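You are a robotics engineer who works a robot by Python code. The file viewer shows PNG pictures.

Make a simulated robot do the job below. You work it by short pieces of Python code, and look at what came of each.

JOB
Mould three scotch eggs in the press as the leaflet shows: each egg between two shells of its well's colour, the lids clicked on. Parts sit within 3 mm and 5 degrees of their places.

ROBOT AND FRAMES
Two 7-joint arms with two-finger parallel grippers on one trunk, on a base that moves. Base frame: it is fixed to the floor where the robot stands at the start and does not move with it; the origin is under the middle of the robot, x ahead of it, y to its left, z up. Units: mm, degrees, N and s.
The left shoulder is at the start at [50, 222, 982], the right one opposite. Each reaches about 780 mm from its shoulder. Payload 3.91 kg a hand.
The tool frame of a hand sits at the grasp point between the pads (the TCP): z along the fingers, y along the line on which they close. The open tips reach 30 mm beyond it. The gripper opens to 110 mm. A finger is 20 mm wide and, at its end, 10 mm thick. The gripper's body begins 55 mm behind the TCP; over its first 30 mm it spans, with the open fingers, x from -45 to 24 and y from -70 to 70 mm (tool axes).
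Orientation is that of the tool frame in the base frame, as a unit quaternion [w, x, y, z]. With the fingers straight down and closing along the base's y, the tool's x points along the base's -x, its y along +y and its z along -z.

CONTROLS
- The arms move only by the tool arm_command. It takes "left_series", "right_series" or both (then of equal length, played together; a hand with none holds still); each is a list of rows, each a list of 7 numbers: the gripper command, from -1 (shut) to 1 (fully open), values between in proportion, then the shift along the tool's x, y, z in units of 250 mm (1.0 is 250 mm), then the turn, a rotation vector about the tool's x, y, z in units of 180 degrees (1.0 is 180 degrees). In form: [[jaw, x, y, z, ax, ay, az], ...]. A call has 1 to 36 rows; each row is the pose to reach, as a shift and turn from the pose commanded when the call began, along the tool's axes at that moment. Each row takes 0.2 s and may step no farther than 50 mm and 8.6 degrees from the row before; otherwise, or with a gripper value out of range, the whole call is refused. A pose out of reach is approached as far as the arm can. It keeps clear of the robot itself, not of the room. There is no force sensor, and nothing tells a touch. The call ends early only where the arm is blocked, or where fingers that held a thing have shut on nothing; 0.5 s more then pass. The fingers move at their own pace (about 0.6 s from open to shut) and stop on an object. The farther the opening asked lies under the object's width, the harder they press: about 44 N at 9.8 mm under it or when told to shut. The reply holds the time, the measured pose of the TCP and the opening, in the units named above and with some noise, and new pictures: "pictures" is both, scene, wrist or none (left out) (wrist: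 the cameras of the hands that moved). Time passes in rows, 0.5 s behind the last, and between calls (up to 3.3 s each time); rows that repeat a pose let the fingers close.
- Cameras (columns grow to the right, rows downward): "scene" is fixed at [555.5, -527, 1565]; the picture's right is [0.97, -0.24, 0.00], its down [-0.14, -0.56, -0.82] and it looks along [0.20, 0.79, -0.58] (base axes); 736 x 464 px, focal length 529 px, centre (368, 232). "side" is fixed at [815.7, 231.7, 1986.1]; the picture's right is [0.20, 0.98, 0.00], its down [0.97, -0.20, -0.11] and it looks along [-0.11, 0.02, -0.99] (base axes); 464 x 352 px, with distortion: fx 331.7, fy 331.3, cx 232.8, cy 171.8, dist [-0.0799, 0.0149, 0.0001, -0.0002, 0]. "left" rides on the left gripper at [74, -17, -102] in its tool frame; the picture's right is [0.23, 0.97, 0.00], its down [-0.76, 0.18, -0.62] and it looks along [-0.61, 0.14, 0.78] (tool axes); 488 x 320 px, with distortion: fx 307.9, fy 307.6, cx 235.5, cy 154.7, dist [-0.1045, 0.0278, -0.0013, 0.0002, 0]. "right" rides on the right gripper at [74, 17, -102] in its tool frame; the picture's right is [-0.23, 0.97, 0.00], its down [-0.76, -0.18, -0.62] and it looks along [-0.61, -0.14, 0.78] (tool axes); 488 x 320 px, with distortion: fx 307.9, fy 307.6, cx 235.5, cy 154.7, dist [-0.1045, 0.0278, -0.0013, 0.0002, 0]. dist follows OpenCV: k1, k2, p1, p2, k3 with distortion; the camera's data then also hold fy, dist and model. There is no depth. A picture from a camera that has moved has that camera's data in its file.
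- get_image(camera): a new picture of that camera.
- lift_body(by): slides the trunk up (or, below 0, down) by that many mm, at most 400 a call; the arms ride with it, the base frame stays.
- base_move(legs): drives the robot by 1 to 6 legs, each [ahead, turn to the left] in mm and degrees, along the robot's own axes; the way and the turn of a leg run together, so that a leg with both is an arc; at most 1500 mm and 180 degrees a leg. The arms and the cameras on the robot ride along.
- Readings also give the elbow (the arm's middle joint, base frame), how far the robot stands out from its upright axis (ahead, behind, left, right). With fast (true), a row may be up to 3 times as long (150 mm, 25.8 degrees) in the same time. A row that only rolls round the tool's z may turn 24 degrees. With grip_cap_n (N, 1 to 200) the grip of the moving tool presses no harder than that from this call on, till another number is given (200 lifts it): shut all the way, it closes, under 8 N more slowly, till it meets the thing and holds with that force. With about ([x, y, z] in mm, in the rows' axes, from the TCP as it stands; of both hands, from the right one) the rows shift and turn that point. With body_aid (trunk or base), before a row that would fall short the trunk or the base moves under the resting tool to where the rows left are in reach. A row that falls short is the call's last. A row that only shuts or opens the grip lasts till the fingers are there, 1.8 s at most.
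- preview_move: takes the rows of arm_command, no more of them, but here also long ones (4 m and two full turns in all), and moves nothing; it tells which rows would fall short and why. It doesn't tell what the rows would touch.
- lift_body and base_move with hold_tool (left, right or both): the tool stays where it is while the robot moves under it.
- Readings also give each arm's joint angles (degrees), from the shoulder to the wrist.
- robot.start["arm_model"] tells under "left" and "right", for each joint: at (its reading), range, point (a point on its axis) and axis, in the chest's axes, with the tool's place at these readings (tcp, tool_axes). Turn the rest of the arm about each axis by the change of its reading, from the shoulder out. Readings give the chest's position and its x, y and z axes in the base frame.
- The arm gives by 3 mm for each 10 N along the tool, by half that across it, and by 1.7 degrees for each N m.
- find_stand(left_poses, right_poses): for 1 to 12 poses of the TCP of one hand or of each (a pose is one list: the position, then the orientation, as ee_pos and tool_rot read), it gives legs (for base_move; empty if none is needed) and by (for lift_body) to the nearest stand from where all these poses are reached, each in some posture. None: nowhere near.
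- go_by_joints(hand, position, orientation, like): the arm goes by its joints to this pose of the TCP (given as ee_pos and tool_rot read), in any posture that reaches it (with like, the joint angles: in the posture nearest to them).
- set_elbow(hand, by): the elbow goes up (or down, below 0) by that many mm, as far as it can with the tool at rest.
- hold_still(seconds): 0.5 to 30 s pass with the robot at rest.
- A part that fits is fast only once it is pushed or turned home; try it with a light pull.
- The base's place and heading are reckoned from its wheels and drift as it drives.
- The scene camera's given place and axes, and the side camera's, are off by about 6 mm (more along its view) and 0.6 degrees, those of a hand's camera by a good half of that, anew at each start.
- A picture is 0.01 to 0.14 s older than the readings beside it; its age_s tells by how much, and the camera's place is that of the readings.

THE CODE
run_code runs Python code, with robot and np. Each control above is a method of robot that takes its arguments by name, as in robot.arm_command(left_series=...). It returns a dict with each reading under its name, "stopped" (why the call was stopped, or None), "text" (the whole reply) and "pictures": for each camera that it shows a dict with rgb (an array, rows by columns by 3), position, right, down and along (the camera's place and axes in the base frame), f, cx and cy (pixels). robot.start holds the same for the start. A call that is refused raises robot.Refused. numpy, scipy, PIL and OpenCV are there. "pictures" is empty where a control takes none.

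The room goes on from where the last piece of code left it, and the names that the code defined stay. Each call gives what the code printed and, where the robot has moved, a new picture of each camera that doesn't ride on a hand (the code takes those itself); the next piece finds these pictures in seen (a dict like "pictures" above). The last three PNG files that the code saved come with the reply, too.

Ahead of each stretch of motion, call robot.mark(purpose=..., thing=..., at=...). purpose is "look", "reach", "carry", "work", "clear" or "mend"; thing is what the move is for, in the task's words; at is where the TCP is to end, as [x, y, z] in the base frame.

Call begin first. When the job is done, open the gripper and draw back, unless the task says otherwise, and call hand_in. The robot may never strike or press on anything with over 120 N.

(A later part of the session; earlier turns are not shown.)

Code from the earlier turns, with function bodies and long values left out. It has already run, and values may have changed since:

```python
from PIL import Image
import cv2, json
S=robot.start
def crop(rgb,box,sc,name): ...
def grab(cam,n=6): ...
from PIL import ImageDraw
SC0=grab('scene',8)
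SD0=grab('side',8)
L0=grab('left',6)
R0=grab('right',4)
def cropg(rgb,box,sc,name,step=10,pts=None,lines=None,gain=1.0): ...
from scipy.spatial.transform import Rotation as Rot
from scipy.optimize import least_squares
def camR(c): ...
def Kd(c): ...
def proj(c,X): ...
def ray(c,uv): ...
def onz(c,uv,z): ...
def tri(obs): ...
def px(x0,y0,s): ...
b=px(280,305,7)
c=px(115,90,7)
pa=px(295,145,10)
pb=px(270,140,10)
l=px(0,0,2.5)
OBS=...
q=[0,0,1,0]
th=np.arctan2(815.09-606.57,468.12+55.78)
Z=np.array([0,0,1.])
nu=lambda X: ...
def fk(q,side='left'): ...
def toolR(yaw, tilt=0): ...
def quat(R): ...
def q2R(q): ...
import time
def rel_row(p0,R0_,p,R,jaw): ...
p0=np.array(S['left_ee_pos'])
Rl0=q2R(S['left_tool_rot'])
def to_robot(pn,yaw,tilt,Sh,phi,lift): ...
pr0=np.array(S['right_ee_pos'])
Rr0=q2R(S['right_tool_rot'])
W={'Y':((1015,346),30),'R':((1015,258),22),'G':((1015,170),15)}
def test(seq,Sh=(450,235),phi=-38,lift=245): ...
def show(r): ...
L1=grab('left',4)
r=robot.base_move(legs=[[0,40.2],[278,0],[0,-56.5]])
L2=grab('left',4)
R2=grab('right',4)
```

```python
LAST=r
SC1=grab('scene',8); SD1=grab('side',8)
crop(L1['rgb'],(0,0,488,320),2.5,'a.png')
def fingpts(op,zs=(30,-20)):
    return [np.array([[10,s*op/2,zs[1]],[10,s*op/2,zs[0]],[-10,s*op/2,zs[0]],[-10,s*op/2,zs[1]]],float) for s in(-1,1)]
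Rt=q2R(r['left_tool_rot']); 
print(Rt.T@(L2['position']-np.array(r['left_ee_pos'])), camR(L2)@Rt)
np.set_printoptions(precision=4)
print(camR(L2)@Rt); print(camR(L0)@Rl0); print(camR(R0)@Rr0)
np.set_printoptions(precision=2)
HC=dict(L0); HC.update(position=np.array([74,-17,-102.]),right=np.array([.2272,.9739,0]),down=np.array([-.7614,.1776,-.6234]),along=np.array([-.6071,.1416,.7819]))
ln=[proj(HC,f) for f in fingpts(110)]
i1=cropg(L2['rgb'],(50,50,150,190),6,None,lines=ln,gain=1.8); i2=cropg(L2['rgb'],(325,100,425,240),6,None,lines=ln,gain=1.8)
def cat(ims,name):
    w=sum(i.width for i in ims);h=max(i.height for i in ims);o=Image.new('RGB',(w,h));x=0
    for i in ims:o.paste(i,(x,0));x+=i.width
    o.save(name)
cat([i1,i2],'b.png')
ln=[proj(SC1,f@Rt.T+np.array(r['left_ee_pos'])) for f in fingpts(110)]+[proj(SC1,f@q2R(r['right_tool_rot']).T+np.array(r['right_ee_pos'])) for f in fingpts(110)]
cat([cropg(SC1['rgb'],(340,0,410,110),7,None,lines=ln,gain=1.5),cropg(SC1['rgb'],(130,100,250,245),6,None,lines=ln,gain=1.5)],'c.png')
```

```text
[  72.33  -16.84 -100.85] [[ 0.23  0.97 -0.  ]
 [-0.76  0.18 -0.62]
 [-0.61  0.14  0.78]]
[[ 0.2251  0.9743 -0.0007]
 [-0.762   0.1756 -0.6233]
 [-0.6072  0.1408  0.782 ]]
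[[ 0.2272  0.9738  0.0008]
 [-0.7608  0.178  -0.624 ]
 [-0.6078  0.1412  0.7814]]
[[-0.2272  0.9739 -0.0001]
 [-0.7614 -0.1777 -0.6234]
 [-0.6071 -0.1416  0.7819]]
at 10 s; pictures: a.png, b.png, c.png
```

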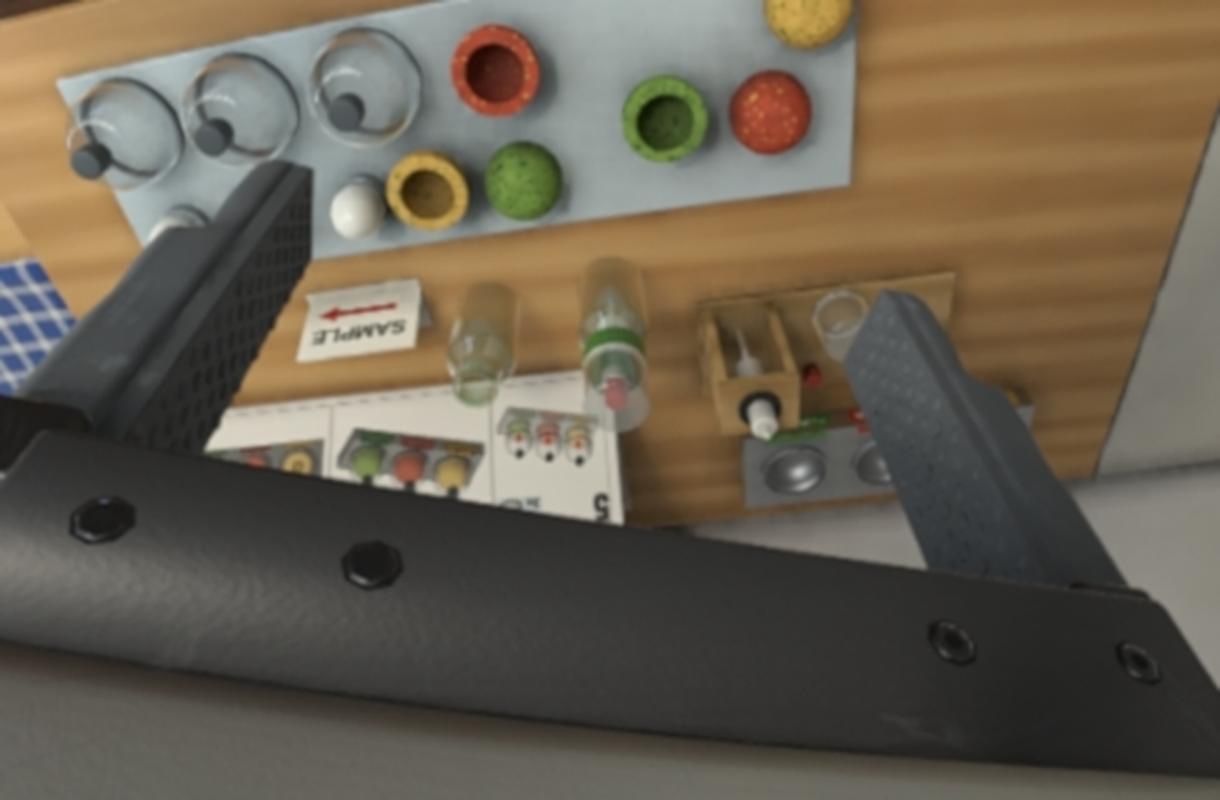

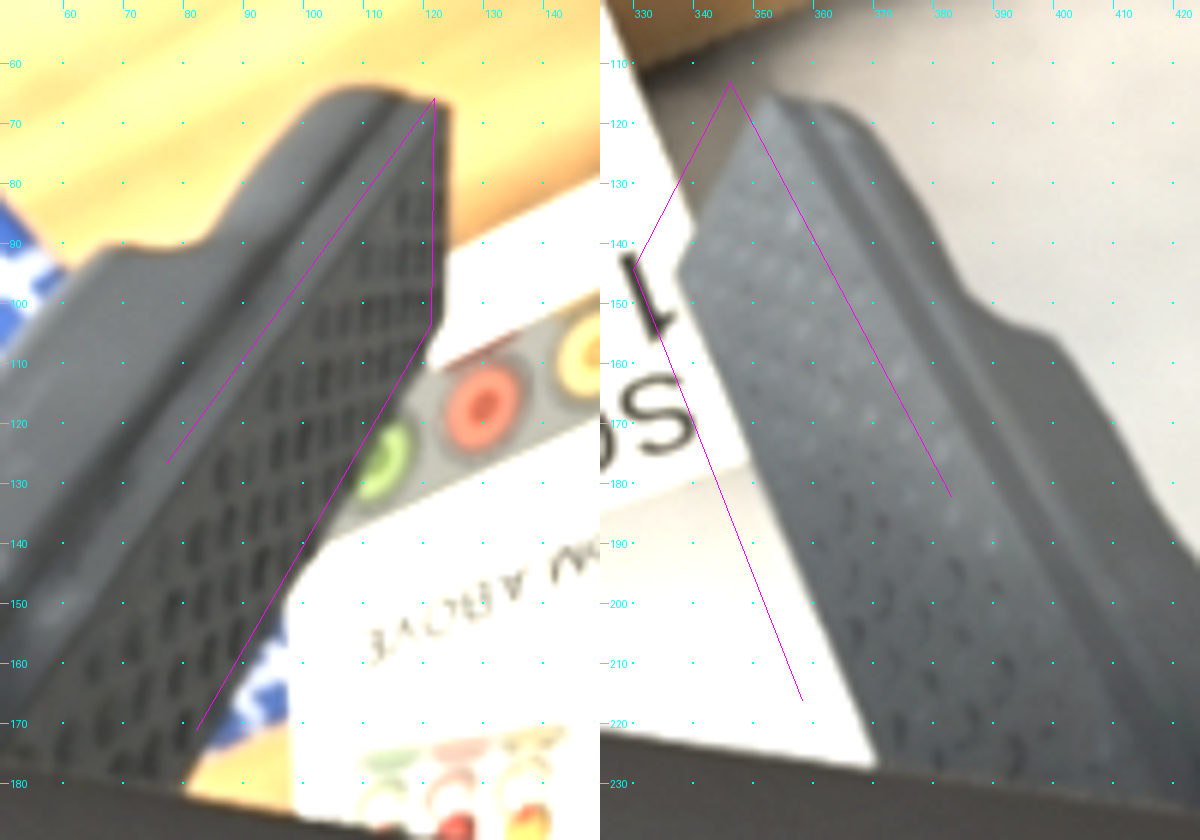

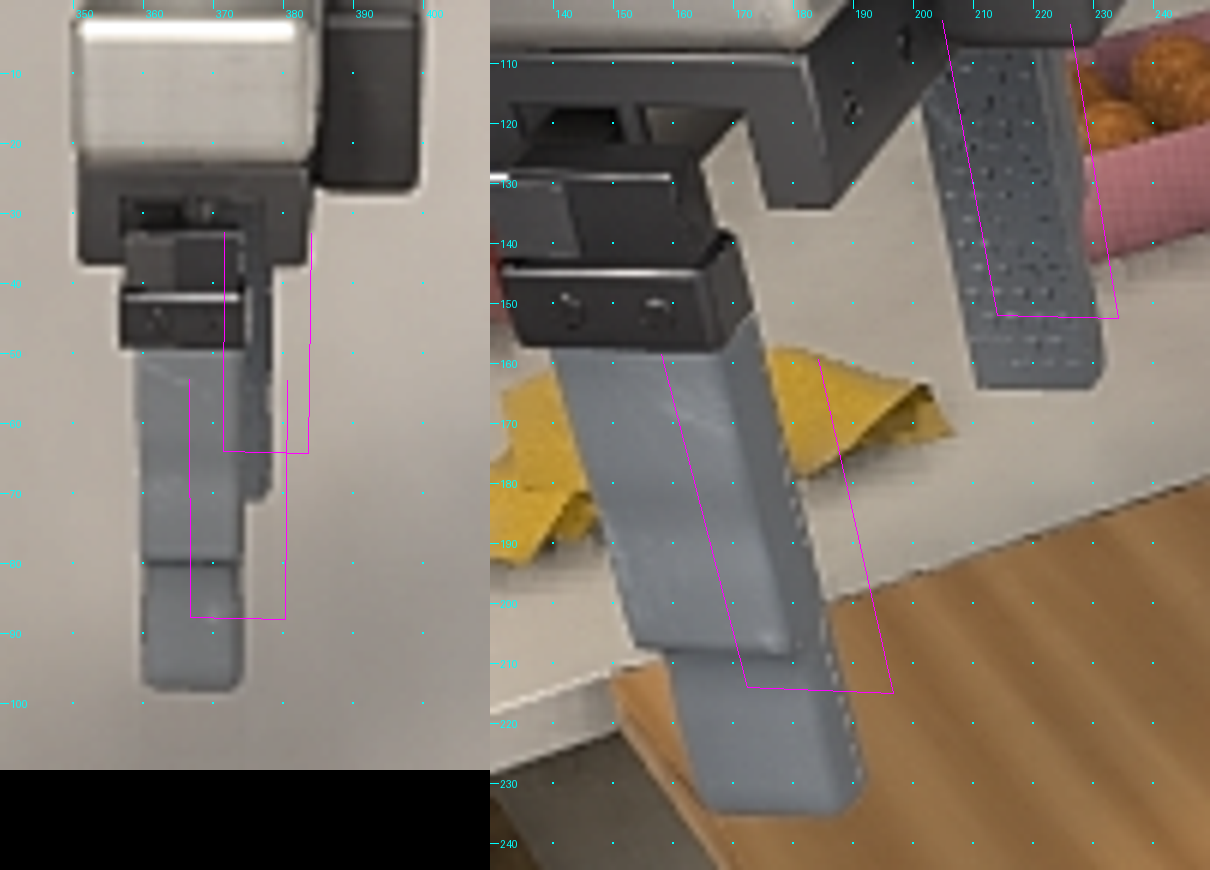

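```python
RC={'left':camR(HC)}; TC={'left':np.array([73.7,-17.1,-101.6]),'right':np.array([73.7,17.1,-101.6])}
RC['right']=camR(dict(right=[-.2272,.9739,0],down=[-.7614,-.1776,-.6234],along=[-.6071,-.1416,.7819]))
def toolpose(cam,side='left'):
    R=camR(cam).T@RC[side]; return cam['position']-R@TC[side],R
def mkcam(c,pos,M):
    d=dict(c); d.update(position=pos,right=M[0],down=M[1],along=M[2]); return d
rv=lambda v:Rot.from_rotvec(np.radians(v)).as_matrix()
VIEWS={'sc':(SC0,'sc',1),'sd':(SD0,'sd',1),'l':(L0,'left',1),'l1':(L1,'left',1),'r':(R0,'right',1),'l2':(L2,'left',0),'r2':(R2,'right',0)}
PR={}  # name -> (value, prior mean, sigma)
def addp(n,v,s): v=np.atleast_1d(np.array(v,float)); PR[n]=[v.copy(),v.copy(),np.broadcast_to(np.array(s,float),v.shape).copy()]
for n in('sc','sd'): addp(n,np.zeros(6),[6,6,9,.6,.6,.6])
for n in('left','right'): addp(n,np.zeros(6),[3,3,4.5,.35,.35,.35])
addp('odo',np.zeros(3),[8,8,1])
for n,(c_,k,o) in VIEWS.items():
    if k in RC: addp('v_'+n,np.zeros(6),[.5,.5,.5,.08,.08,.08])
def odo(V,pos,R):
    Ro=rv([0,0,V['odo'][2]]); c0=np.array([218,178,0.]); return Ro@(pos-c0)+c0+np.r_[V['odo'][:2],0],Ro@R
def vtool(V,n):
    c_,k,old=VIEWS[n]; p,R=c_.setdefault('tp',toolpose(c_,k)); e=V.get('v_'+n,np.zeros(6)); p=p+e[:3]; R=rv(e[3:])@R
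    return odo(V,p,R) if old else (p,R)
def hcam(V,k='left'):
    e=V[k]; return mkcam(L0,TC[k]+RC[k].T@e[:3],rv(e[3:])@RC[k])
def vcam(V,n):
    c_,k,old=VIEWS[n]; e=V[k]
    if k in RC:
        p,R=vtool(V,n); return mkcam(c_,p+R@(TC[k]+RC[k].T@e[:3]),rv(e[3:])@RC[k]@R.T)
    M=camR(c_); p,R=odo(V,c_['position']+M.T@e[:3],(rv(e[3:])@M).T); return mkcam(c_,p,R.T)
def cur(): return {k:v[0] for k,v in PR.items()}
def solve(fun,names=None,loss='soft_l1',verbose=True,nfev=30):
    names=list(PR) if names is None else names; sl={};i=0
    for n in names: sl[n]=slice(i,i+len(PR[n][0])); i+=len(PR[n][0])
    x0=np.concatenate([PR[n][0] for n in names]); m=np.concatenate([PR[n][1] for n in names]); s=np.concatenate([PR[n][2] for n in names])
    V=cur()
    def f(x):
        for n in names: V[n]=x[sl[n]]
        e=fun(V); e=np.sign(e)*np.sqrt(2*4*(np.sqrt(1+e*e/4)-1))
        return np.r_[e,(x-m)/s]
    res=least_squares(f,x0,x_scale='jac',max_nfev=nfev,diff_step=None)
    sd=np.sqrt(np.diag(np.linalg.inv(res.jac.T@res.jac)))
    for n in names: PR[n][0]=res.x[sl[n]].copy()
    if verbose: print('cost',round(res.cost,1),'n',len(res.fun))
    return {n:sd[sl[n]] for n in names}
for k,uv in dict(mat_nr=(56,79),mat_fl=(850,184),Rlo=(494,73),Glo=(666,123),Ylo=(426,195),k1=(343,115),k2=(210,139),k3=(87,163),e1=(357,209),wG=(793,469),p_fr=(746,508)).items(): OBS[k]['l1']=l(*uv)
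for k,uv in dict(mat_fr=(175,86),wG=(1007,113),wR=(1131,63),p_nr=(922,76),p_fr=(951,199),leafTL=None).items():
    if uv: OBS[k]['l2']=l(*uv)
for k,uv in dict(mat_nr=(673,121),mat_fr=(824,240),k3=(767,142),k2=(865,36),e3=(837,180),e2=(910,106),e1=(991,27),leafBR=(877,360)).items(): OBS[k]['r2']=l(*uv)
OBS['leafBL']=dict(l2=l(720,31),sd=(100+651/4-.5,70+546/4-.5))
OBS['sampTR']=dict(l2=l(327,108),l1=l(296,362),sc=b(1094,88),r2=l(1003,213))
OBS['boardNL']=dict(l1=l(956,272),sc=pa(19,598),sd=pb(556,45))
OBS['boardFR']=dict(l2=l(853,36),sc=pa(866,856),sd=pb(203,633))
FING={'left':[((10,-55,30),(50+451/6-.5,50+103/6-.5)),((-10,-55,30),(50+443/6-.5,50+320/6-.5)),((10,55,30),(325+169/6-.5,100+92/6-.5)),((-10,55,30),(325+75/6-.5,100+272/6-.5))],
      'right':[((10,-54.8,30),l(317,281)),((-10,-54.8,30),l(355,353)),((10,54.8,30),l(887,158)),((-10,54.8,30),l(887,248))]}
TOOLOBS=[('l2','sc',(0,-55,30),(340+192/7-.5,0+691/7-.5),1.5),('r2','sc',(0,54.8,30),(130+(1040-490)/6-.5,100+389/6-.5),.7)]
TOOLOBS=[TOOLOBS[1],('l2','sc',(-10,55,30),(340+271/7-.5,502/7-.5),.8)]
V=cur()
for k,o in OBS.items(): addp('X_'+k,tri([(vcam(V,n),np.array(uv)) for n,uv in o.items()])[0],200)
def res_pts(V,rep=False):
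    cams={n:vcam(V,n) for n in VIEWS}; out=[]
    for n in cams:
        ks=[k for k in OBS if n in OBS[k]]
        if not ks: continue
        e=proj(cams[n],np.array([V['X_'+k] for k in ks]))-np.array([OBS[k][n] for k in ks]); out.append(e.ravel()/.4)
        if rep: print(n,{k:list(np.round(x,1)) for k,x in zip(ks,e) if np.abs(x).max()>.7})
    for k,o in FING.items():
        e=proj(hcam(V,k),np.array([x[0] for x in o],float))-np.array([x[1] for x in o]); out.append(e.ravel()/.7)
        if rep: print(k,e.ravel())
    for vn,cn,X,uv,s in TOOLOBS:
        p,R=vtool(V,vn); e=proj(cams[cn],p+R@np.array(X,float))-uv; out.append(e/s)
        if rep: print(vn,cn,e)
    for grp in (('mat_nl','mat_fl','mat_fr','mat_nr'),('wY','wR','wG','p_nl','p_fl','p_nr','p_fr'),('k1','k2','k3'),('e1','e2','e3'),('Rlo','Glo','Ylo')):
        z=np.array([V['X_'+k][2] for k in grp]); out.append((z-z.mean())/.2)
    return np.concatenate(out)
t0=time.time(); sd=solve(res_pts); V=cur(); res_pts(V,True); print(time.time()-t0)
for n in PR: print(n,nu(V[n]) if n.startswith('X_') else V[n],sd[n])
```

```text
cost 58.9 n 373
sc {'p_fr': [np.float64(1.7), np.float64(-0.1)]}
sd {}
l {}
l1 {}
r {}
l2 {'p_nr': [np.float64(0.3), np.float64(1.0)], 'p_fr': [np.float64(0.4), np.float64(-0.9)]}
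r2 {}
left [ 0.09 -0.78  0.76  1.49 -0.12 -0.99 -1.15  0.51]
right [-0.33 -1.44  0.89  1.44 -0.37 -1.21 -0.06  1.55]
r2 sc [-0.4  -0.95]
l2 sc [-0.2  -0.57]
1.7435574531555176
sc [ -2.26 -13.49 -12.46   0.44  -0.53  -0.44] [2.47 1.62 2.12 0.1  0.13 0.14]
sd [ 3.56 -2.45  2.94  0.12 -0.5  -0.18] [4.38 3.77 2.44 0.2  0.23 0.15]
left [-1.9  -0.74  1.99  0.04  0.08 -0.08] [0.49 0.44 0.47 0.14 0.16 0.11]
right [-0.88  0.44  2.27  0.27  0.26 -0.1 ] [0.51 0.49 0.48 0.16 0.16 0.14]
odo [ 2.41 -0.54  0.04] [1.14 1.57 0.13]
v_l [ 0.02 -0.2   0.16 -0.02 -0.01 -0.01] [0.46 0.44 0.47 0.08 0.08 0.07]
v_l1 [-0.02  0.15  0.04  0.02 -0.04  0.02] [0.46 0.45 0.46 0.07 0.07 0.07]
v_r [ 0.04 -0.    0.04  0.   -0.01 -0.  ] [0.49 0.48 0.49 0.08 0.08 0.08]
v_l2 [-0.17  0.14  0.06  0.02  0.04 -0.02] [0.48 0.48 0.46 0.07 0.07 0.08]
v_r2 [ 0.16 -0.14 -0.39 -0.02  0.01 -0.02] [0.48 0.48 0.48 0.08 0.07 0.08]
X_mat_nl [574.74 220.24 863.11] [1.48 1.97 1.72]
X_mat_fl [748.57 220.49 863.1 ] [1.46 1.92 1.72]
X_mat_fr [ 749.39 -347.56  863.08] [1.51 1.42 1.72]
X_mat_nr [ 574.92 -348.03  863.11] [1.3  1.43 1.71]
X_Rlo [617.64 -24.79 898.95] [1.06 1.26 1.37]
X_Glo [667.88  82.78 898.95] [1.17 1.39 1.37]
X_Ylo [694.28 -91.55 899.  ] [1.15 1.25 1.36]
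X_k1 [ 617.78 -118.54  936.44] [1.05 1.29 1.39]
X_k2 [ 617.52 -211.04  936.41] [1.04 1.24 1.39]
X_k3 [ 617.53 -303.33  936.41] [1.14 1.3  1.4 ]
X_e1 [ 701.52 -149.03  891.11] [1.14 1.33 1.61]
X_e2 [ 701.13 -223.81  891.09] [1.22 1.37 1.62]
X_e3 [ 701.14 -299.11  891.1 ] [1.31 1.37 1.62]
X_wY [1030.52  353.1   886.91] [1.9  2.89 2.19]
X_wR [1029.53  264.32  886.91] [1.63 2.52 2.19]
X_wG [1028.53  176.8   886.9 ] [1.62 2.16 2.19]
X_p_nl [979.89 399.37 886.89] [1.89 2.96 2.19]
X_p_fl [1076.64  399.22  886.88] [2.01 3.15 2.19]
X_p_nr [978.55 127.08 886.91] [1.53 1.89 2.19]
X_p_fr [1075.99  127.91  886.9 ] [1.83 2.13 2.19]
X_pump [ 868.99  128.3  1004.44] [1.39 2.11 1.92]
X_bottle [ 811.4    26.72 1019.13] [1.23 1.89 1.75]
X_gcap [907.36 284.27 894.08] [1.67 2.74 2.59]
X_leafTL [1047.61   12.57 1123.03] [1.64 2.1  1.78]
X_leafTR [1039.97 -408.64 1124.11] [2.12 1.86 1.76]
X_leafBR [ 889.94 -406.57  863.08] [1.87 1.62 2.26]
X_leafBL [897.86  13.71 858.38] [1.91 1.72 6.9 ]
X_sampTR [ 809.29 -231.91  920.79] [1.31 1.24 1.67]
X_boardNL [840.87 315.58 859.48] [1.65 2.52 2.54]
X_boardFR [939.97  95.62 862.65] [1.48 1.81 2.43]
at 10 s; pictures: none, as the robot has not moved
```

```python
V=cur()
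for k in('Rlo','Glo','Ylo','e1','e2','e3','k1','k2','k3'): addp('c_'+k,V['X_'+k][:2],20)
for k,uv in (('Yup',c(1002,134)),('Rup',c(1037,281)),('Gup',c(751,526))): addp('c_'+k,onz(vcam(V,'sd'),uv,866)[:2],20)
def unwarp(n,cxy,z0,z1,rmax=45,sc=8,gain=1.3,rgb=None):
    # view on the vertical plane through the axis, facing the camera
    cam=vcam(cur(),n); d=np.r_[cxy-cam['position'][:2],0]; d/=np.linalg.norm(d); s=np.cross(d,Z)
def circ(cx,z,r,n=48):
    t=np.linspace(0,2*np.pi,n+1); return np.c_[cx[0]+r*np.cos(t),cx[1]+r*np.sin(t),np.full(n+1,z)]
def zoom(n,X,half,size=420,lines=None,pts=None,gain=1.3,rgb=None,step=10):
    cam=vcam(cur(),n); uv=proj(cam,np.array(X,float)); h=int(half*cam['f']/np.linalg.norm(np.array(X)-cam['position']))+1
    x,y=int(uv[0]),int(uv[1])
    return cropg(cam['rgb'] if rgb is None else rgb,(x-h,y-h,x+h,y+h),size/(2*h),None,step=step,lines=None if lines is None else [proj(cam,L) for L in lines],pts=pts,gain=gain)
def grid(ims,nc,name):
    w=max(i.width for i in ims);h=max(i.height for i in ims);o=Image.new('RGB',(w*nc,h*((len(ims)-1)//nc+1)))
    for j,i in enumerate(ims):o.paste(i,((j%nc)*w,(j//nc)*h))
    o.save(name)
ims=[]
cc=V['c_k3']; ln=[circ(cc,936.4,10),circ(cc,863.1,38)]
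ims+=[zoom('sc',np.r_[cc,895],55,600,ln),zoom('r2',np.r_[cc,895],55,600,ln)]
cc=V['X_wG'][:2]; ln=[circ(cc,886.9,30)]
ims+=[zoom('sc',np.r_[cc,887],55,600,ln,gain=1.6),zoom('l2',np.r_[cc,887],65,600,ln,gain=1.6)]
grid(ims,2,'a.png')
ims=[]
cc=V['c_Rlo']; ln=[circ(cc,899,19),circ(cc,899,29)]
ims+=[zoom('sc',np.r_[cc,885],42,600,ln),zoom('l',np.r_[cc,885],45,600,ln)]
cc=V['c_e3']; ln=[circ(cc,863,20)]
ims+=[zoom('sc',np.r_[cc,885],42,600,ln,gain=1)]
cc=V['c_Yup']; ln=[circ(cc,863,29)]
ims+=[zoom('sc',np.r_[cc,875],42,600,ln,rgb=SC1['rgb'])]
grid(ims,2,'b.png')
# rectified leaflet
q=np.float32([[380+311/4.5-.5,110+81/4.5-.5],[380+1163/4.5-.5,110+511/4.5-.5],[380+722/4.5-.5,110+1222/4.5-.5],proj(vcam(V,'sc'),V['X_leafBR']+V['X_leafTL']-V['X_leafTR'])])
H=cv2.getPerspectiveTransform(q,np.float32([[0,0],[1400,0],[1400,1000],[0,1000]]))
Image.fromarray(np.clip(cv2.warpPerspective(SC1['rgb'],H,(1400,1000),flags=cv2.INTER_CUBIC)*1.3,0,255).astype(np.uint8)).save('c.png')
```

```text
Traceback (most recent call last):
  File "code15", line 19, in <module>
    cc=V['c_k3']; ln=[circ(cc,936.4,10),circ(cc,863.1,38)]
       ~^^^^^^^^
KeyError: 'c_k3'
at 10 s; pictures: none, as the robot has not moved
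```

```python
V=cur()
ims=[]
cc=V['c_k3']; ln=[circ(cc,936.4,10),circ(cc,863.1,38)]
ims+=[zoom('sc',np.r_[cc,895],55,600,ln),zoom('r2',np.r_[cc,895],55,600,ln)]
cc=V['X_wG'][:2]; ln=[circ(cc,886.9,30)]
ims+=[zoom('sc',np.r_[cc,887],55,600,ln,gain=1.6),zoom('l2',np.r_[cc,887],65,600,ln,gain=1.6)]
grid(ims,2,'a.png')
ims=[]
cc=V['c_Rlo']; ln=[circ(cc,899,19),circ(cc,899,29)]
ims+=[zoom('sc',np.r_[cc,885],42,600,ln),zoom('l',np.r_[cc,885],45,600,ln)]
cc=V['c_e3']; ln=[circ(cc,863,20)]
ims+=[zoom('sc',np.r_[cc,885],42,600,ln,gain=1)]
cc=V['c_Yup']; ln=[circ(cc,863,29)]
ims+=[zoom('sc',np.r_[cc,875],42,600,ln,rgb=SC1['rgb'])]
grid(ims,2,'b.png')
q=np.float32([[380+311/4.5-.5,110+81/4.5-.5],[380+1163/4.5-.5,110+511/4.5-.5],[380+722/4.5-.5,110+1222/4.5-.5],proj(vcam(V,'sc'),V['X_leafBR']+V['X_leafTL']-V['X_leafTR'])])
H=cv2.getPerspectiveTransform(q,np.float32([[0,0],[1400,0],[1400,1000],[0,1000]]))
Image.fromarray(np.clip(cv2.warpPerspective(SC1['rgb'],H,(1400,1000),flags=cv2.INTER_CUBIC)*1.3,0,255).astype(np.uint8)).save('c.png')
```

```text
at 10 s; pictures: a.png, b.png, c.png
```

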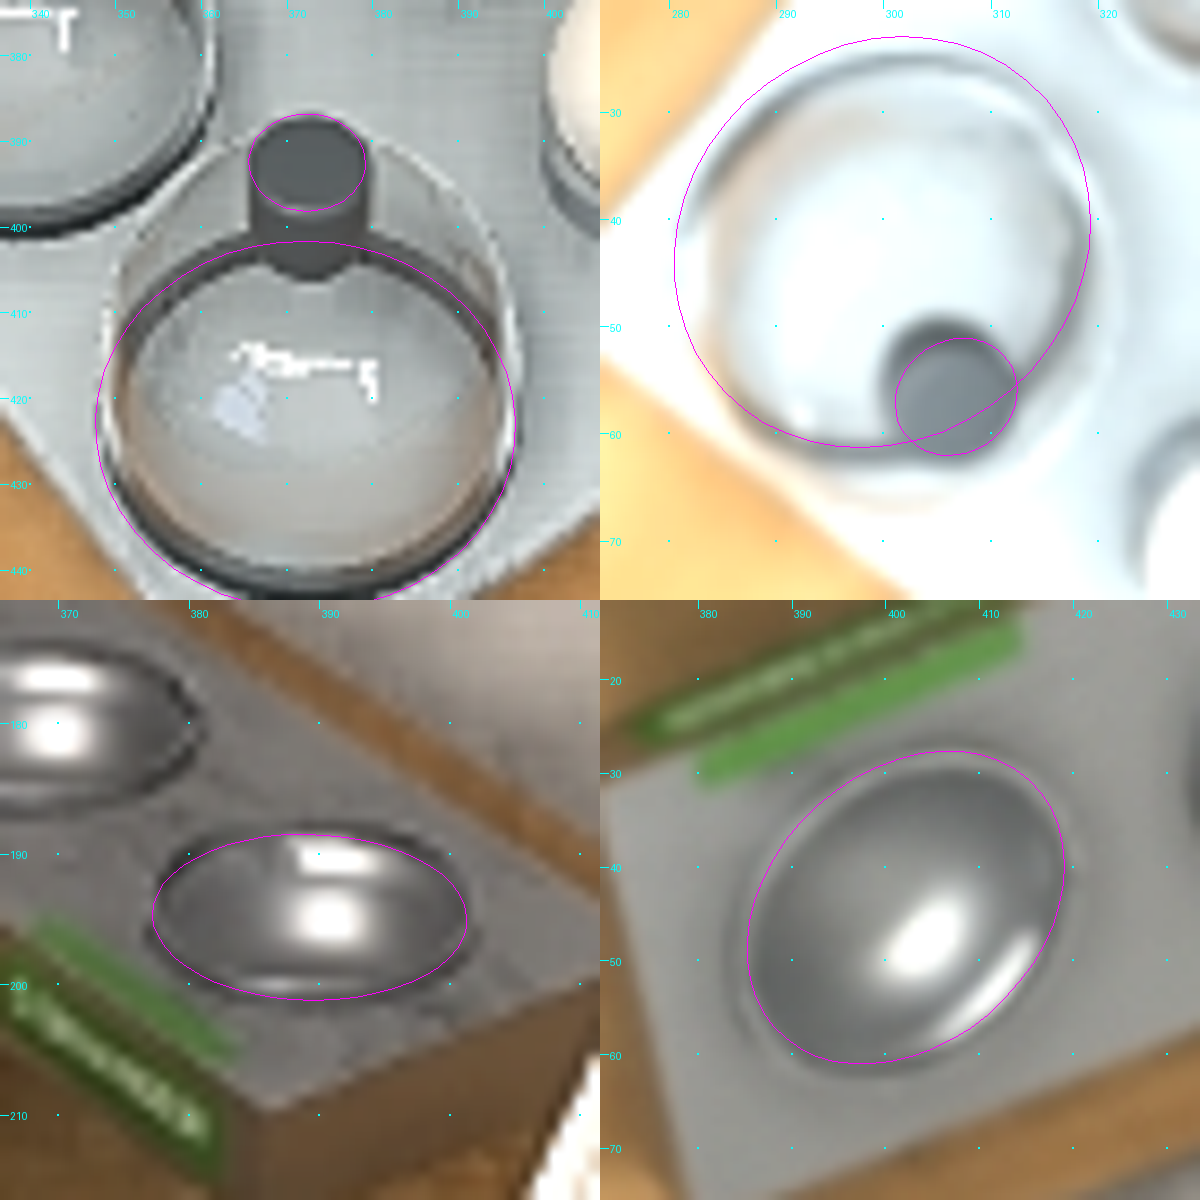

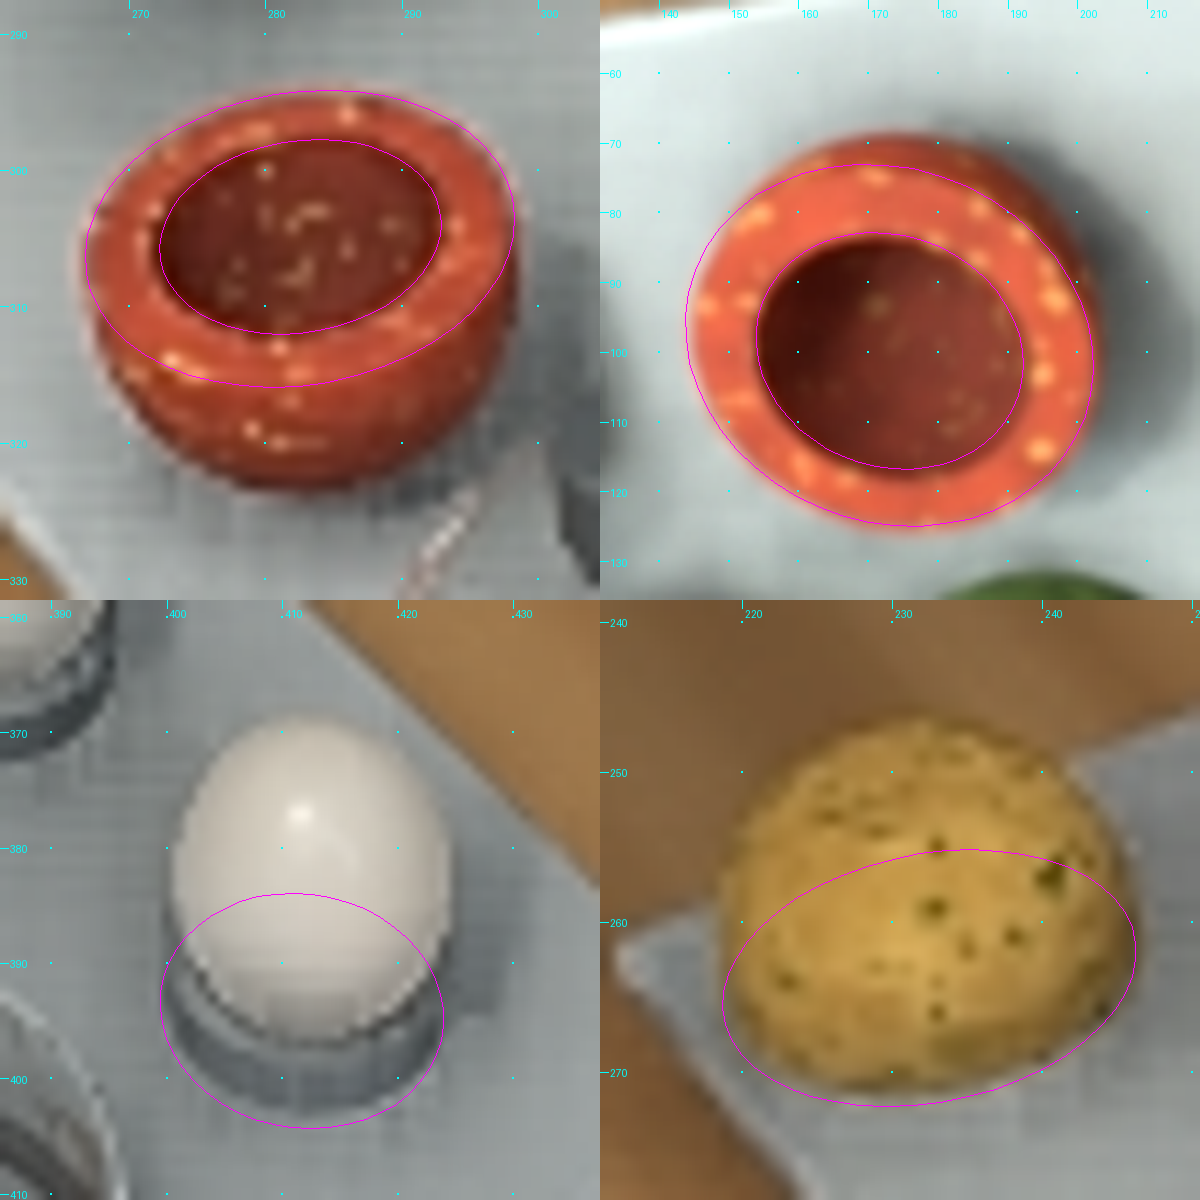

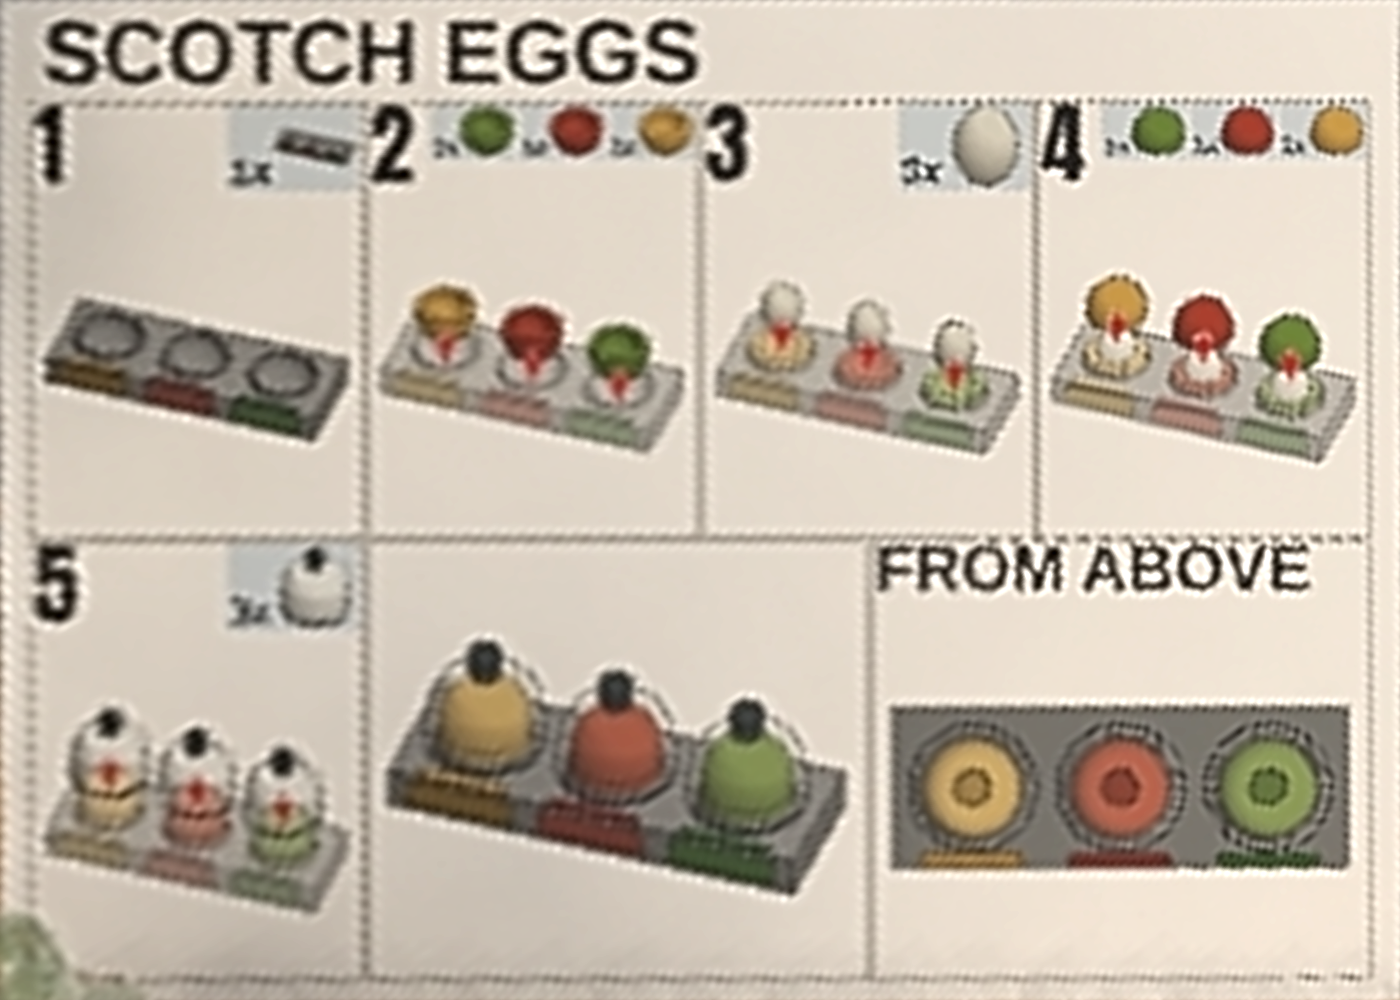

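```python
from scipy.ndimage import map_coordinates, gaussian_filter1d
addp('zmat',863.5,5)
addp('s_lo',[29.3,35,19,2.],[2,4,2,1.])   # a, height, inner r, edge rounding
addp('s_up',[29,34,2.],[2,4,1])
addp('s_egg',[19,25,27,0],[2,4,4,.08])   # a, c, centre over mat, taper
addp('s_knob',[10.5,73,17],[1.5,4,3]); addp('s_lid',[37],[2])
addp('press',[*V['X_wR'][:2],886.9,np.degrees(th)-.5],[10,10,10,2]); addp('s_press',[88.2,136,48,50.5,31.5,2.],[1,2,2,2,2,2])
TT=np.linspace(0,np.pi/2,24)
def prof(V,kind):
    if kind=='lo':
        a,h,ri,e=V['s_lo']; e=abs(e); return np.r_[a*np.cos(TT),a-e+e*np.cos(TT)],np.r_[h-e-(h-e)*np.sin(TT),h-e+e*np.sin(TT)]
    if kind=='loin': return np.array([V['s_lo'][2]]),np.array([V['s_lo'][1]])
    if kind=='up':
        a,h,e=V['s_up']; e=abs(e); return np.r_[a*np.cos(TT),a-e+e*np.cos(TT)],np.r_[e+(h-e)*np.sin(TT),e-e*np.sin(TT)]
    if kind=='egg':
        a,c_,z0,k=V['s_egg']; t=np.linspace(-np.pi/2,np.pi/2,48); return a*np.cos(t)*(1-k*np.sin(t)),z0+c_*np.sin(t)
    if kind=='knob':
        a,h,L=V['s_knob']; return np.array([a-1,a,a]),np.array([h,h-1,h-L])
    if kind=='lid': return np.array([V['s_lid'][0]]),np.array([0.])
    if kind=='well': return np.array([V['s_press'][4]]*2),np.array([0,V['s_press'][5]])
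def wellc(V,w):
    x,y,z,a=V['press']; a=np.radians(a); return np.array([x,y,z])+{'Y':1,'R':0,'G':-1}[w]*V['s_press'][0]*np.array([-np.sin(a),np.cos(a),0])
def opose(V,o,vn=None):
    if o.startswith('well'): return wellc(V,o[4]),np.eye(3)
    if o.startswith('c_'): return np.r_[V[o],V['zmat']],np.eye(3)
    if o.startswith('p_'): return V[o][:3],rv([V[o][3],V[o][4],0])          # free pose in the base frame
    if o.startswith('h_'):                                                   # held: pose in the tool frame
        p,R=vtool(V,HELDVIEW.get(vn,vn)); R0h=HELD[o]; return p+R@R0h@V[o][:3],R@R0h@rv([V[o][3],V[o][4],0])
HELD={};HELDVIEW={}
def hull2(cam,X): return cv2.convexHull(proj(cam,X).astype(np.float32))[:,0].astype(float)
def surf(V,kind,p,R):
    r_,z_=prof(V,kind); t=np.linspace(0,2*np.pi,120,endpoint=False)
    X=np.stack([np.outer(r_,np.cos(t)),np.outer(r_,np.sin(t)),np.outer(z_,np.ones(120))],-1).reshape(-1,3); return X@R.T+p
def box(x,y,z): return np.array([[a,b_,c_] for a in x for b_ in y for c_ in z],float)
def handmask(V,vn):
    c_,k,_=VIEWS[vn]; m=np.zeros(c_['rgb'].shape[:2],np.uint8)
    if k in RC:
        op=c_.get('op',110); hc=hcam(V,k)
        for s in(-1,1):
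            for B in (box((-11,11),(s*op/2,s*(op/2+11)),(30.5,5)),box((-11,11),(s*op/2,s*(op/2+19)),(12,-50))):
                cv2.fillConvexPoly(m,np.round(hull2(hc,B)).astype(np.int32),1)
        cv2.fillConvexPoly(m,np.array([[0,160],[488,238],[488,320],[0,320]] if k=='left' else [[0,230],[488,152],[488,320],[0,320]],np.int32),1)
    return m
def search(img,pts,nr,w,thr,prefer=None):
    s=np.arange(-w-2,w+2.01,.25); Q=pts[:,None]+s[None,:,None]*nr[:,None]; tg=np.c_[-nr[:,1],nr[:,0]]
    I=sum(np.stack([map_coordinates(img[...,ch].astype(float),[(Q+d*tg[:,None])[...,1],(Q+d*tg[:,None])[...,0]],order=1,mode='nearest') for ch in range(3)],-1) for d in(-.7,0,.7))/3
    G=gaussian_filter1d(I,2.4,axis=1,order=1)*4
    g=np.linalg.norm(G,axis=2) if prefer is None else G@(np.array(prefer,float)/np.linalg.norm(prefer))
    gw=g*np.exp(-(s/(1.5*w))**2/2); gw[:,np.abs(s)>w]=0
    j=gw.argmax(1).clip(2,len(s)-3); i=np.arange(len(j))
    for _ in range(3): j=(j+np.stack([g[i,j-1],g[i,j],g[i,j+1]],1).argmax(1)-1).clip(2,len(s)-3)
    a,b_,c_=g[i,j-1],g[i,j],g[i,j+1]; d=s[j]+.25*np.clip(.5*(a-c_)/(a-2*b_+c_-1e-9),-1,1)
    return pts+d[:,None]*nr,(b_>thr)&(np.abs(d)<w)
EDG={}
def planes(cam,e,nr):
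    c0=mkcam(cam,np.zeros(3),np.eye(3)); tg=np.c_[-nr[:,1],nr[:,0]]
    v=ray(c0,e); m=np.cross(v,ray(c0,e+tg)); m/=np.linalg.norm(m,axis=1)[:,None]; k=((ray(c0,e+nr)-v)*m).sum(1); return m*np.sign(k)[:,None],1/np.abs(k)
def detect(vn,o,kind,w=2.5,occ=(),thr=8,keep=None,prefer=None,sig=.45):
    V=cur(); cam=vcam(V,vn); p,R=opose(V,o,vn)
    EDG.pop((vn,o,kind),None)
    d=p-cam['position']
    if d@cam['along']<.55*np.linalg.norm(d): return
    h=hull2(cam,surf(V,kind,p,R)); h=np.r_[h,h[:1]]; L=np.r_[0,np.cumsum(np.linalg.norm(np.diff(h,axis=0),axis=1))]
    n=int(np.clip(L[-1]/3,16,72)); t=np.linspace(0,L[-1],n,endpoint=False); I=lambda t:np.c_[np.interp(t%L[-1],L,h[:,0]),np.interp(t%L[-1],L,h[:,1])]
    pts=I(t); tg=I(t+L[-1]/60)-I(t-L[-1]/60); tg/=np.linalg.norm(tg,axis=1)[:,None]; nr=np.c_[tg[:,1],-tg[:,0]]
    if ((pts-pts.mean(0))*nr).sum()<0: nr=-nr
    m=handmask(V,vn)
    for oo,kk in occ:
        pp,RR=opose(V,oo,vn); dd=pp-cam['position']
        if dd@cam['along']>.5*np.linalg.norm(dd): cv2.fillConvexPoly(m,np.round(hull2(cam,surf(V,kk,pp,RR))).astype(np.int32),1)
    m=cv2.dilate(m,np.ones((5,5),np.uint8)); Hh,Ww=m.shape
    ok=(pts[:,0]>3)&(pts[:,0]<Ww-4)&(pts[:,1]>3)&(pts[:,1]<Hh-4); ok&=m[pts[:,1].round().astype(int).clip(0,Hh-1),pts[:,0].round().astype(int).clip(0,Ww-1)]==0
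    if keep is not None: ok&=keep(pts,nr)
    if ok.sum()<4: return
    e,g=search(cam['rgb'],pts[ok],nr[ok],w,thr,prefer); e=e[g]; nr=nr[ok][g]
    if len(e)<4: return
    mm,sc_=planes(cam,e,nr); EDG[(vn,o,kind)]=dict(e=e,m=mm,s=sc_,sig=sig)
def res_edg(V,keys=None,rep=False):
    cams={}; out=[]; pf={}
    for key in (EDG if keys is None else keys):
        if key not in EDG: continue
        vn,o,kind=key; E=EDG[key]
        if vn not in cams: c_=vcam(V,vn); cams[vn]=(c_['position'],np.array([c_['right'],c_['down'],c_['along']]))
        cp,M=cams[vn]
        if o=='line':
            A,B=LINES[kind](V); X=A+E['t'][:,None]*(B-A)-cp; e=((E['m']@M)*X).sum(1)/np.linalg.norm(X,axis=1)*E['s']
        else:
            p,R=opose(V,o,vn); m=E['m']@M
            if kind not in pf: pf[kind]=prof(V,kind)
            r_,z_=pf[kind]; mo=m@R
            hh=(np.hypot(mo[:,0],mo[:,1])[:,None]*r_+mo[:,2:3]*z_).max(1)+m@(p-cp)
            e=hh/np.linalg.norm(p+R[:,2]*z_.mean()-cp)*E['s']
        out.append(e/E['sig'])
        if rep: print(key,len(e),'mean %.2f rms %.2f'%(e.mean(),np.sqrt((e**2).mean())))
    return np.concatenate(out) if out else np.zeros(0)
def pcorner(V,sn,su):
    x,y,z,a=V['press']; a=np.radians(a); s=V['s_press']
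    return np.array([x,y,z])+su*s[1]*np.array([-np.sin(a),np.cos(a),0])+(s[2] if sn>0 else -s[3])*np.array([np.cos(a),np.sin(a),0])
mc=lambda V,k:np.r_[V['X_mat_'+k][:2],V['zmat']]
LINES={'mn':lambda V:(mc(V,'nl'),mc(V,'nr')),'mf':lambda V:(mc(V,'fl'),mc(V,'fr')),'ml':lambda V:(mc(V,'nl'),mc(V,'fl')),'mr':lambda V:(mc(V,'nr'),mc(V,'fr')),
 'pn':lambda V:(pcorner(V,-1,-1),pcorner(V,-1,1)),'pf':lambda V:(pcorner(V,1,-1),pcorner(V,1,1)),'pl':lambda V:(pcorner(V,-1,1),pcorner(V,1,1)),'pr':lambda V:(pcorner(V,-1,-1),pcorner(V,1,-1))}
MAT={'c_Rlo':'lo','c_Glo':'lo','c_Ylo':'lo','c_Rup':'up','c_Gup':'up','c_Yup':'up','c_e1':'egg','c_e2':'egg','c_e3':'egg','c_k1':'knob','c_k2':'knob','c_k3':'knob'}
def det_mat(vn,w=2.5,objs=None,present=None):
    V=cur(); cam=vcam(V,vn); present=present or list(MAT); D={o:np.linalg.norm(opose(V,o)[0][:2]-cam['position'][:2]) for o in present}
    for o in (objs or present):
        occ=[(q,MAT[q]) for q in present if q!=o and D[q]<D[o]]
        detect(vn,o,MAT[o],w,occ)
        if MAT[o]=='lo': detect(vn,o,'loin',w,occ,prefer=(1,1,.5))
def overlay(vn,name,box_=None,sc=2.5,extra=(),gain=1.1):
    V=cur(); cam=vcam(V,vn); ls=[];pts=[]
    for (v,o,k),E in list(EDG.items())+[((vn,o,k),None) for o,k in extra]:
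        if v!=vn: continue
        if o=='line':
            A,B=LINES[k](V); X=A+np.linspace(0,1,40)[:,None]*(B-A); d=X-cam['position']; X=X[d@cam['along']>.6*np.linalg.norm(d,axis=1)]
            if len(X)>1: ls.append(proj(cam,X))
        else: h=hull2(cam,surf(V,k,*opose(V,o,vn))); ls.append(np.r_[h,h[:1]])
        if E: pts+=list(E['e'])
    box_=box_ or (0,0,cam['rgb'].shape[1],cam['rgb'].shape[0] if VIEWS[vn][1] not in RC else 245)
    im=cropg(cam['rgb'],box_,sc,None,step=0,lines=ls,gain=gain); d=ImageDraw.Draw(im)
    for p in pts: X,Y=(p[0]-box_[0]+.5)*sc,(p[1]-box_[1]+.5)*sc; d.ellipse([X-1.2,Y-1.2,X+1.2,Y+1.2],fill=(0,255,255))
    if name: im.save(name)
    return im
VIEWS['sc']=(SC1,'sc',1)
def res_all(V): return np.r_[res_pts(V),res_edg(V),(V['zmat']-V['X_mat_nl'][2])/.7]
t0=time.time()
for it in range(2):
    for vn in ('sc','sd','l','l1','r2'): det_mat(vn,2.5 if it==0 else 2)
    sd=solve(res_all,nfev=12)
V=cur(); print(time.time()-t0)
for n in PR:
    if not n.startswith(('X_','v_')): print(n,nu(np.r_[V[n],0]) if n.startswith('c_') else V[n],sd[n])
overlay('sc','a.png',(205,230,445,455),5); overlay('l','b.png')
```

```text
cost 875.1 n 1741
cost 565.9 n 1770
14.608602523803711
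sc [ -0.03 -13.38  -9.19   0.43  -0.35  -0.63] [2.06 1.29 1.54 0.08 0.12 0.11]
sd [ 2.51  1.82  4.87 -0.18 -0.56 -0.1 ] [3.79 3.26 1.63 0.17 0.2  0.14]
left [-2.09 -0.33  2.11 -0.14  0.03 -0.15] [0.37 0.35 0.45 0.11 0.12 0.1 ]
right [-1.35  1.16  2.08 -0.01  0.12 -0.14] [0.43 0.43 0.47 0.13 0.13 0.12]
odo [2.63 0.3  0.04] [0.9  1.34 0.11]
c_Rlo [617.78 -23.09   0.  ] [0.82 0.96]
c_Glo [667.21  83.42   0.  ] [0.92 1.04]
c_Ylo [693.52 -89.8    0.  ] [0.85 0.92]
c_e1 [ 701.36 -146.76    0.  ] [0.86 0.95]
c_e2 [ 701.63 -221.42    0.  ] [0.91 0.96]
c_e3 [ 701.43 -296.51    0.  ] [0.99 0.96]
c_k1 [ 617.83 -116.86    0.  ] [0.82 0.94]
c_k2 [ 617.84 -209.46    0.  ] [0.84 0.9 ]
c_k3 [ 617.66 -302.35    0.  ] [0.93 0.93]
c_Yup [609.19 185.8    0.  ] [1.04 1.21]
c_Rup [680.72 159.45   0.  ] [1.01 1.16]
c_Gup [706.   -23.29   0.  ] [0.89 0.96]
zmat [860.63] [1.05]
s_lo [29.14 39.9  19.53  2.75] [0.08 0.32 0.06 0.21]
s_up [29.08 43.65  9.38] [0.09 0.42 0.5 ]
s_egg [18.25 26.12 26.49 -0.22] [0.15 0.37 0.65 0.04]
s_knob [10.35 77.49 17.38] [0.1  0.5  0.53]
s_lid [37.] [2.]
press [858.8 626.3 886.9  21.2] [10. 10. 10.  2.]
s_press [ 88.2 136.   48.   50.5  31.5   2. ] [1. 2. 2. 2. 2. 2.]
at 10 s; pictures: a.png, b.png
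```

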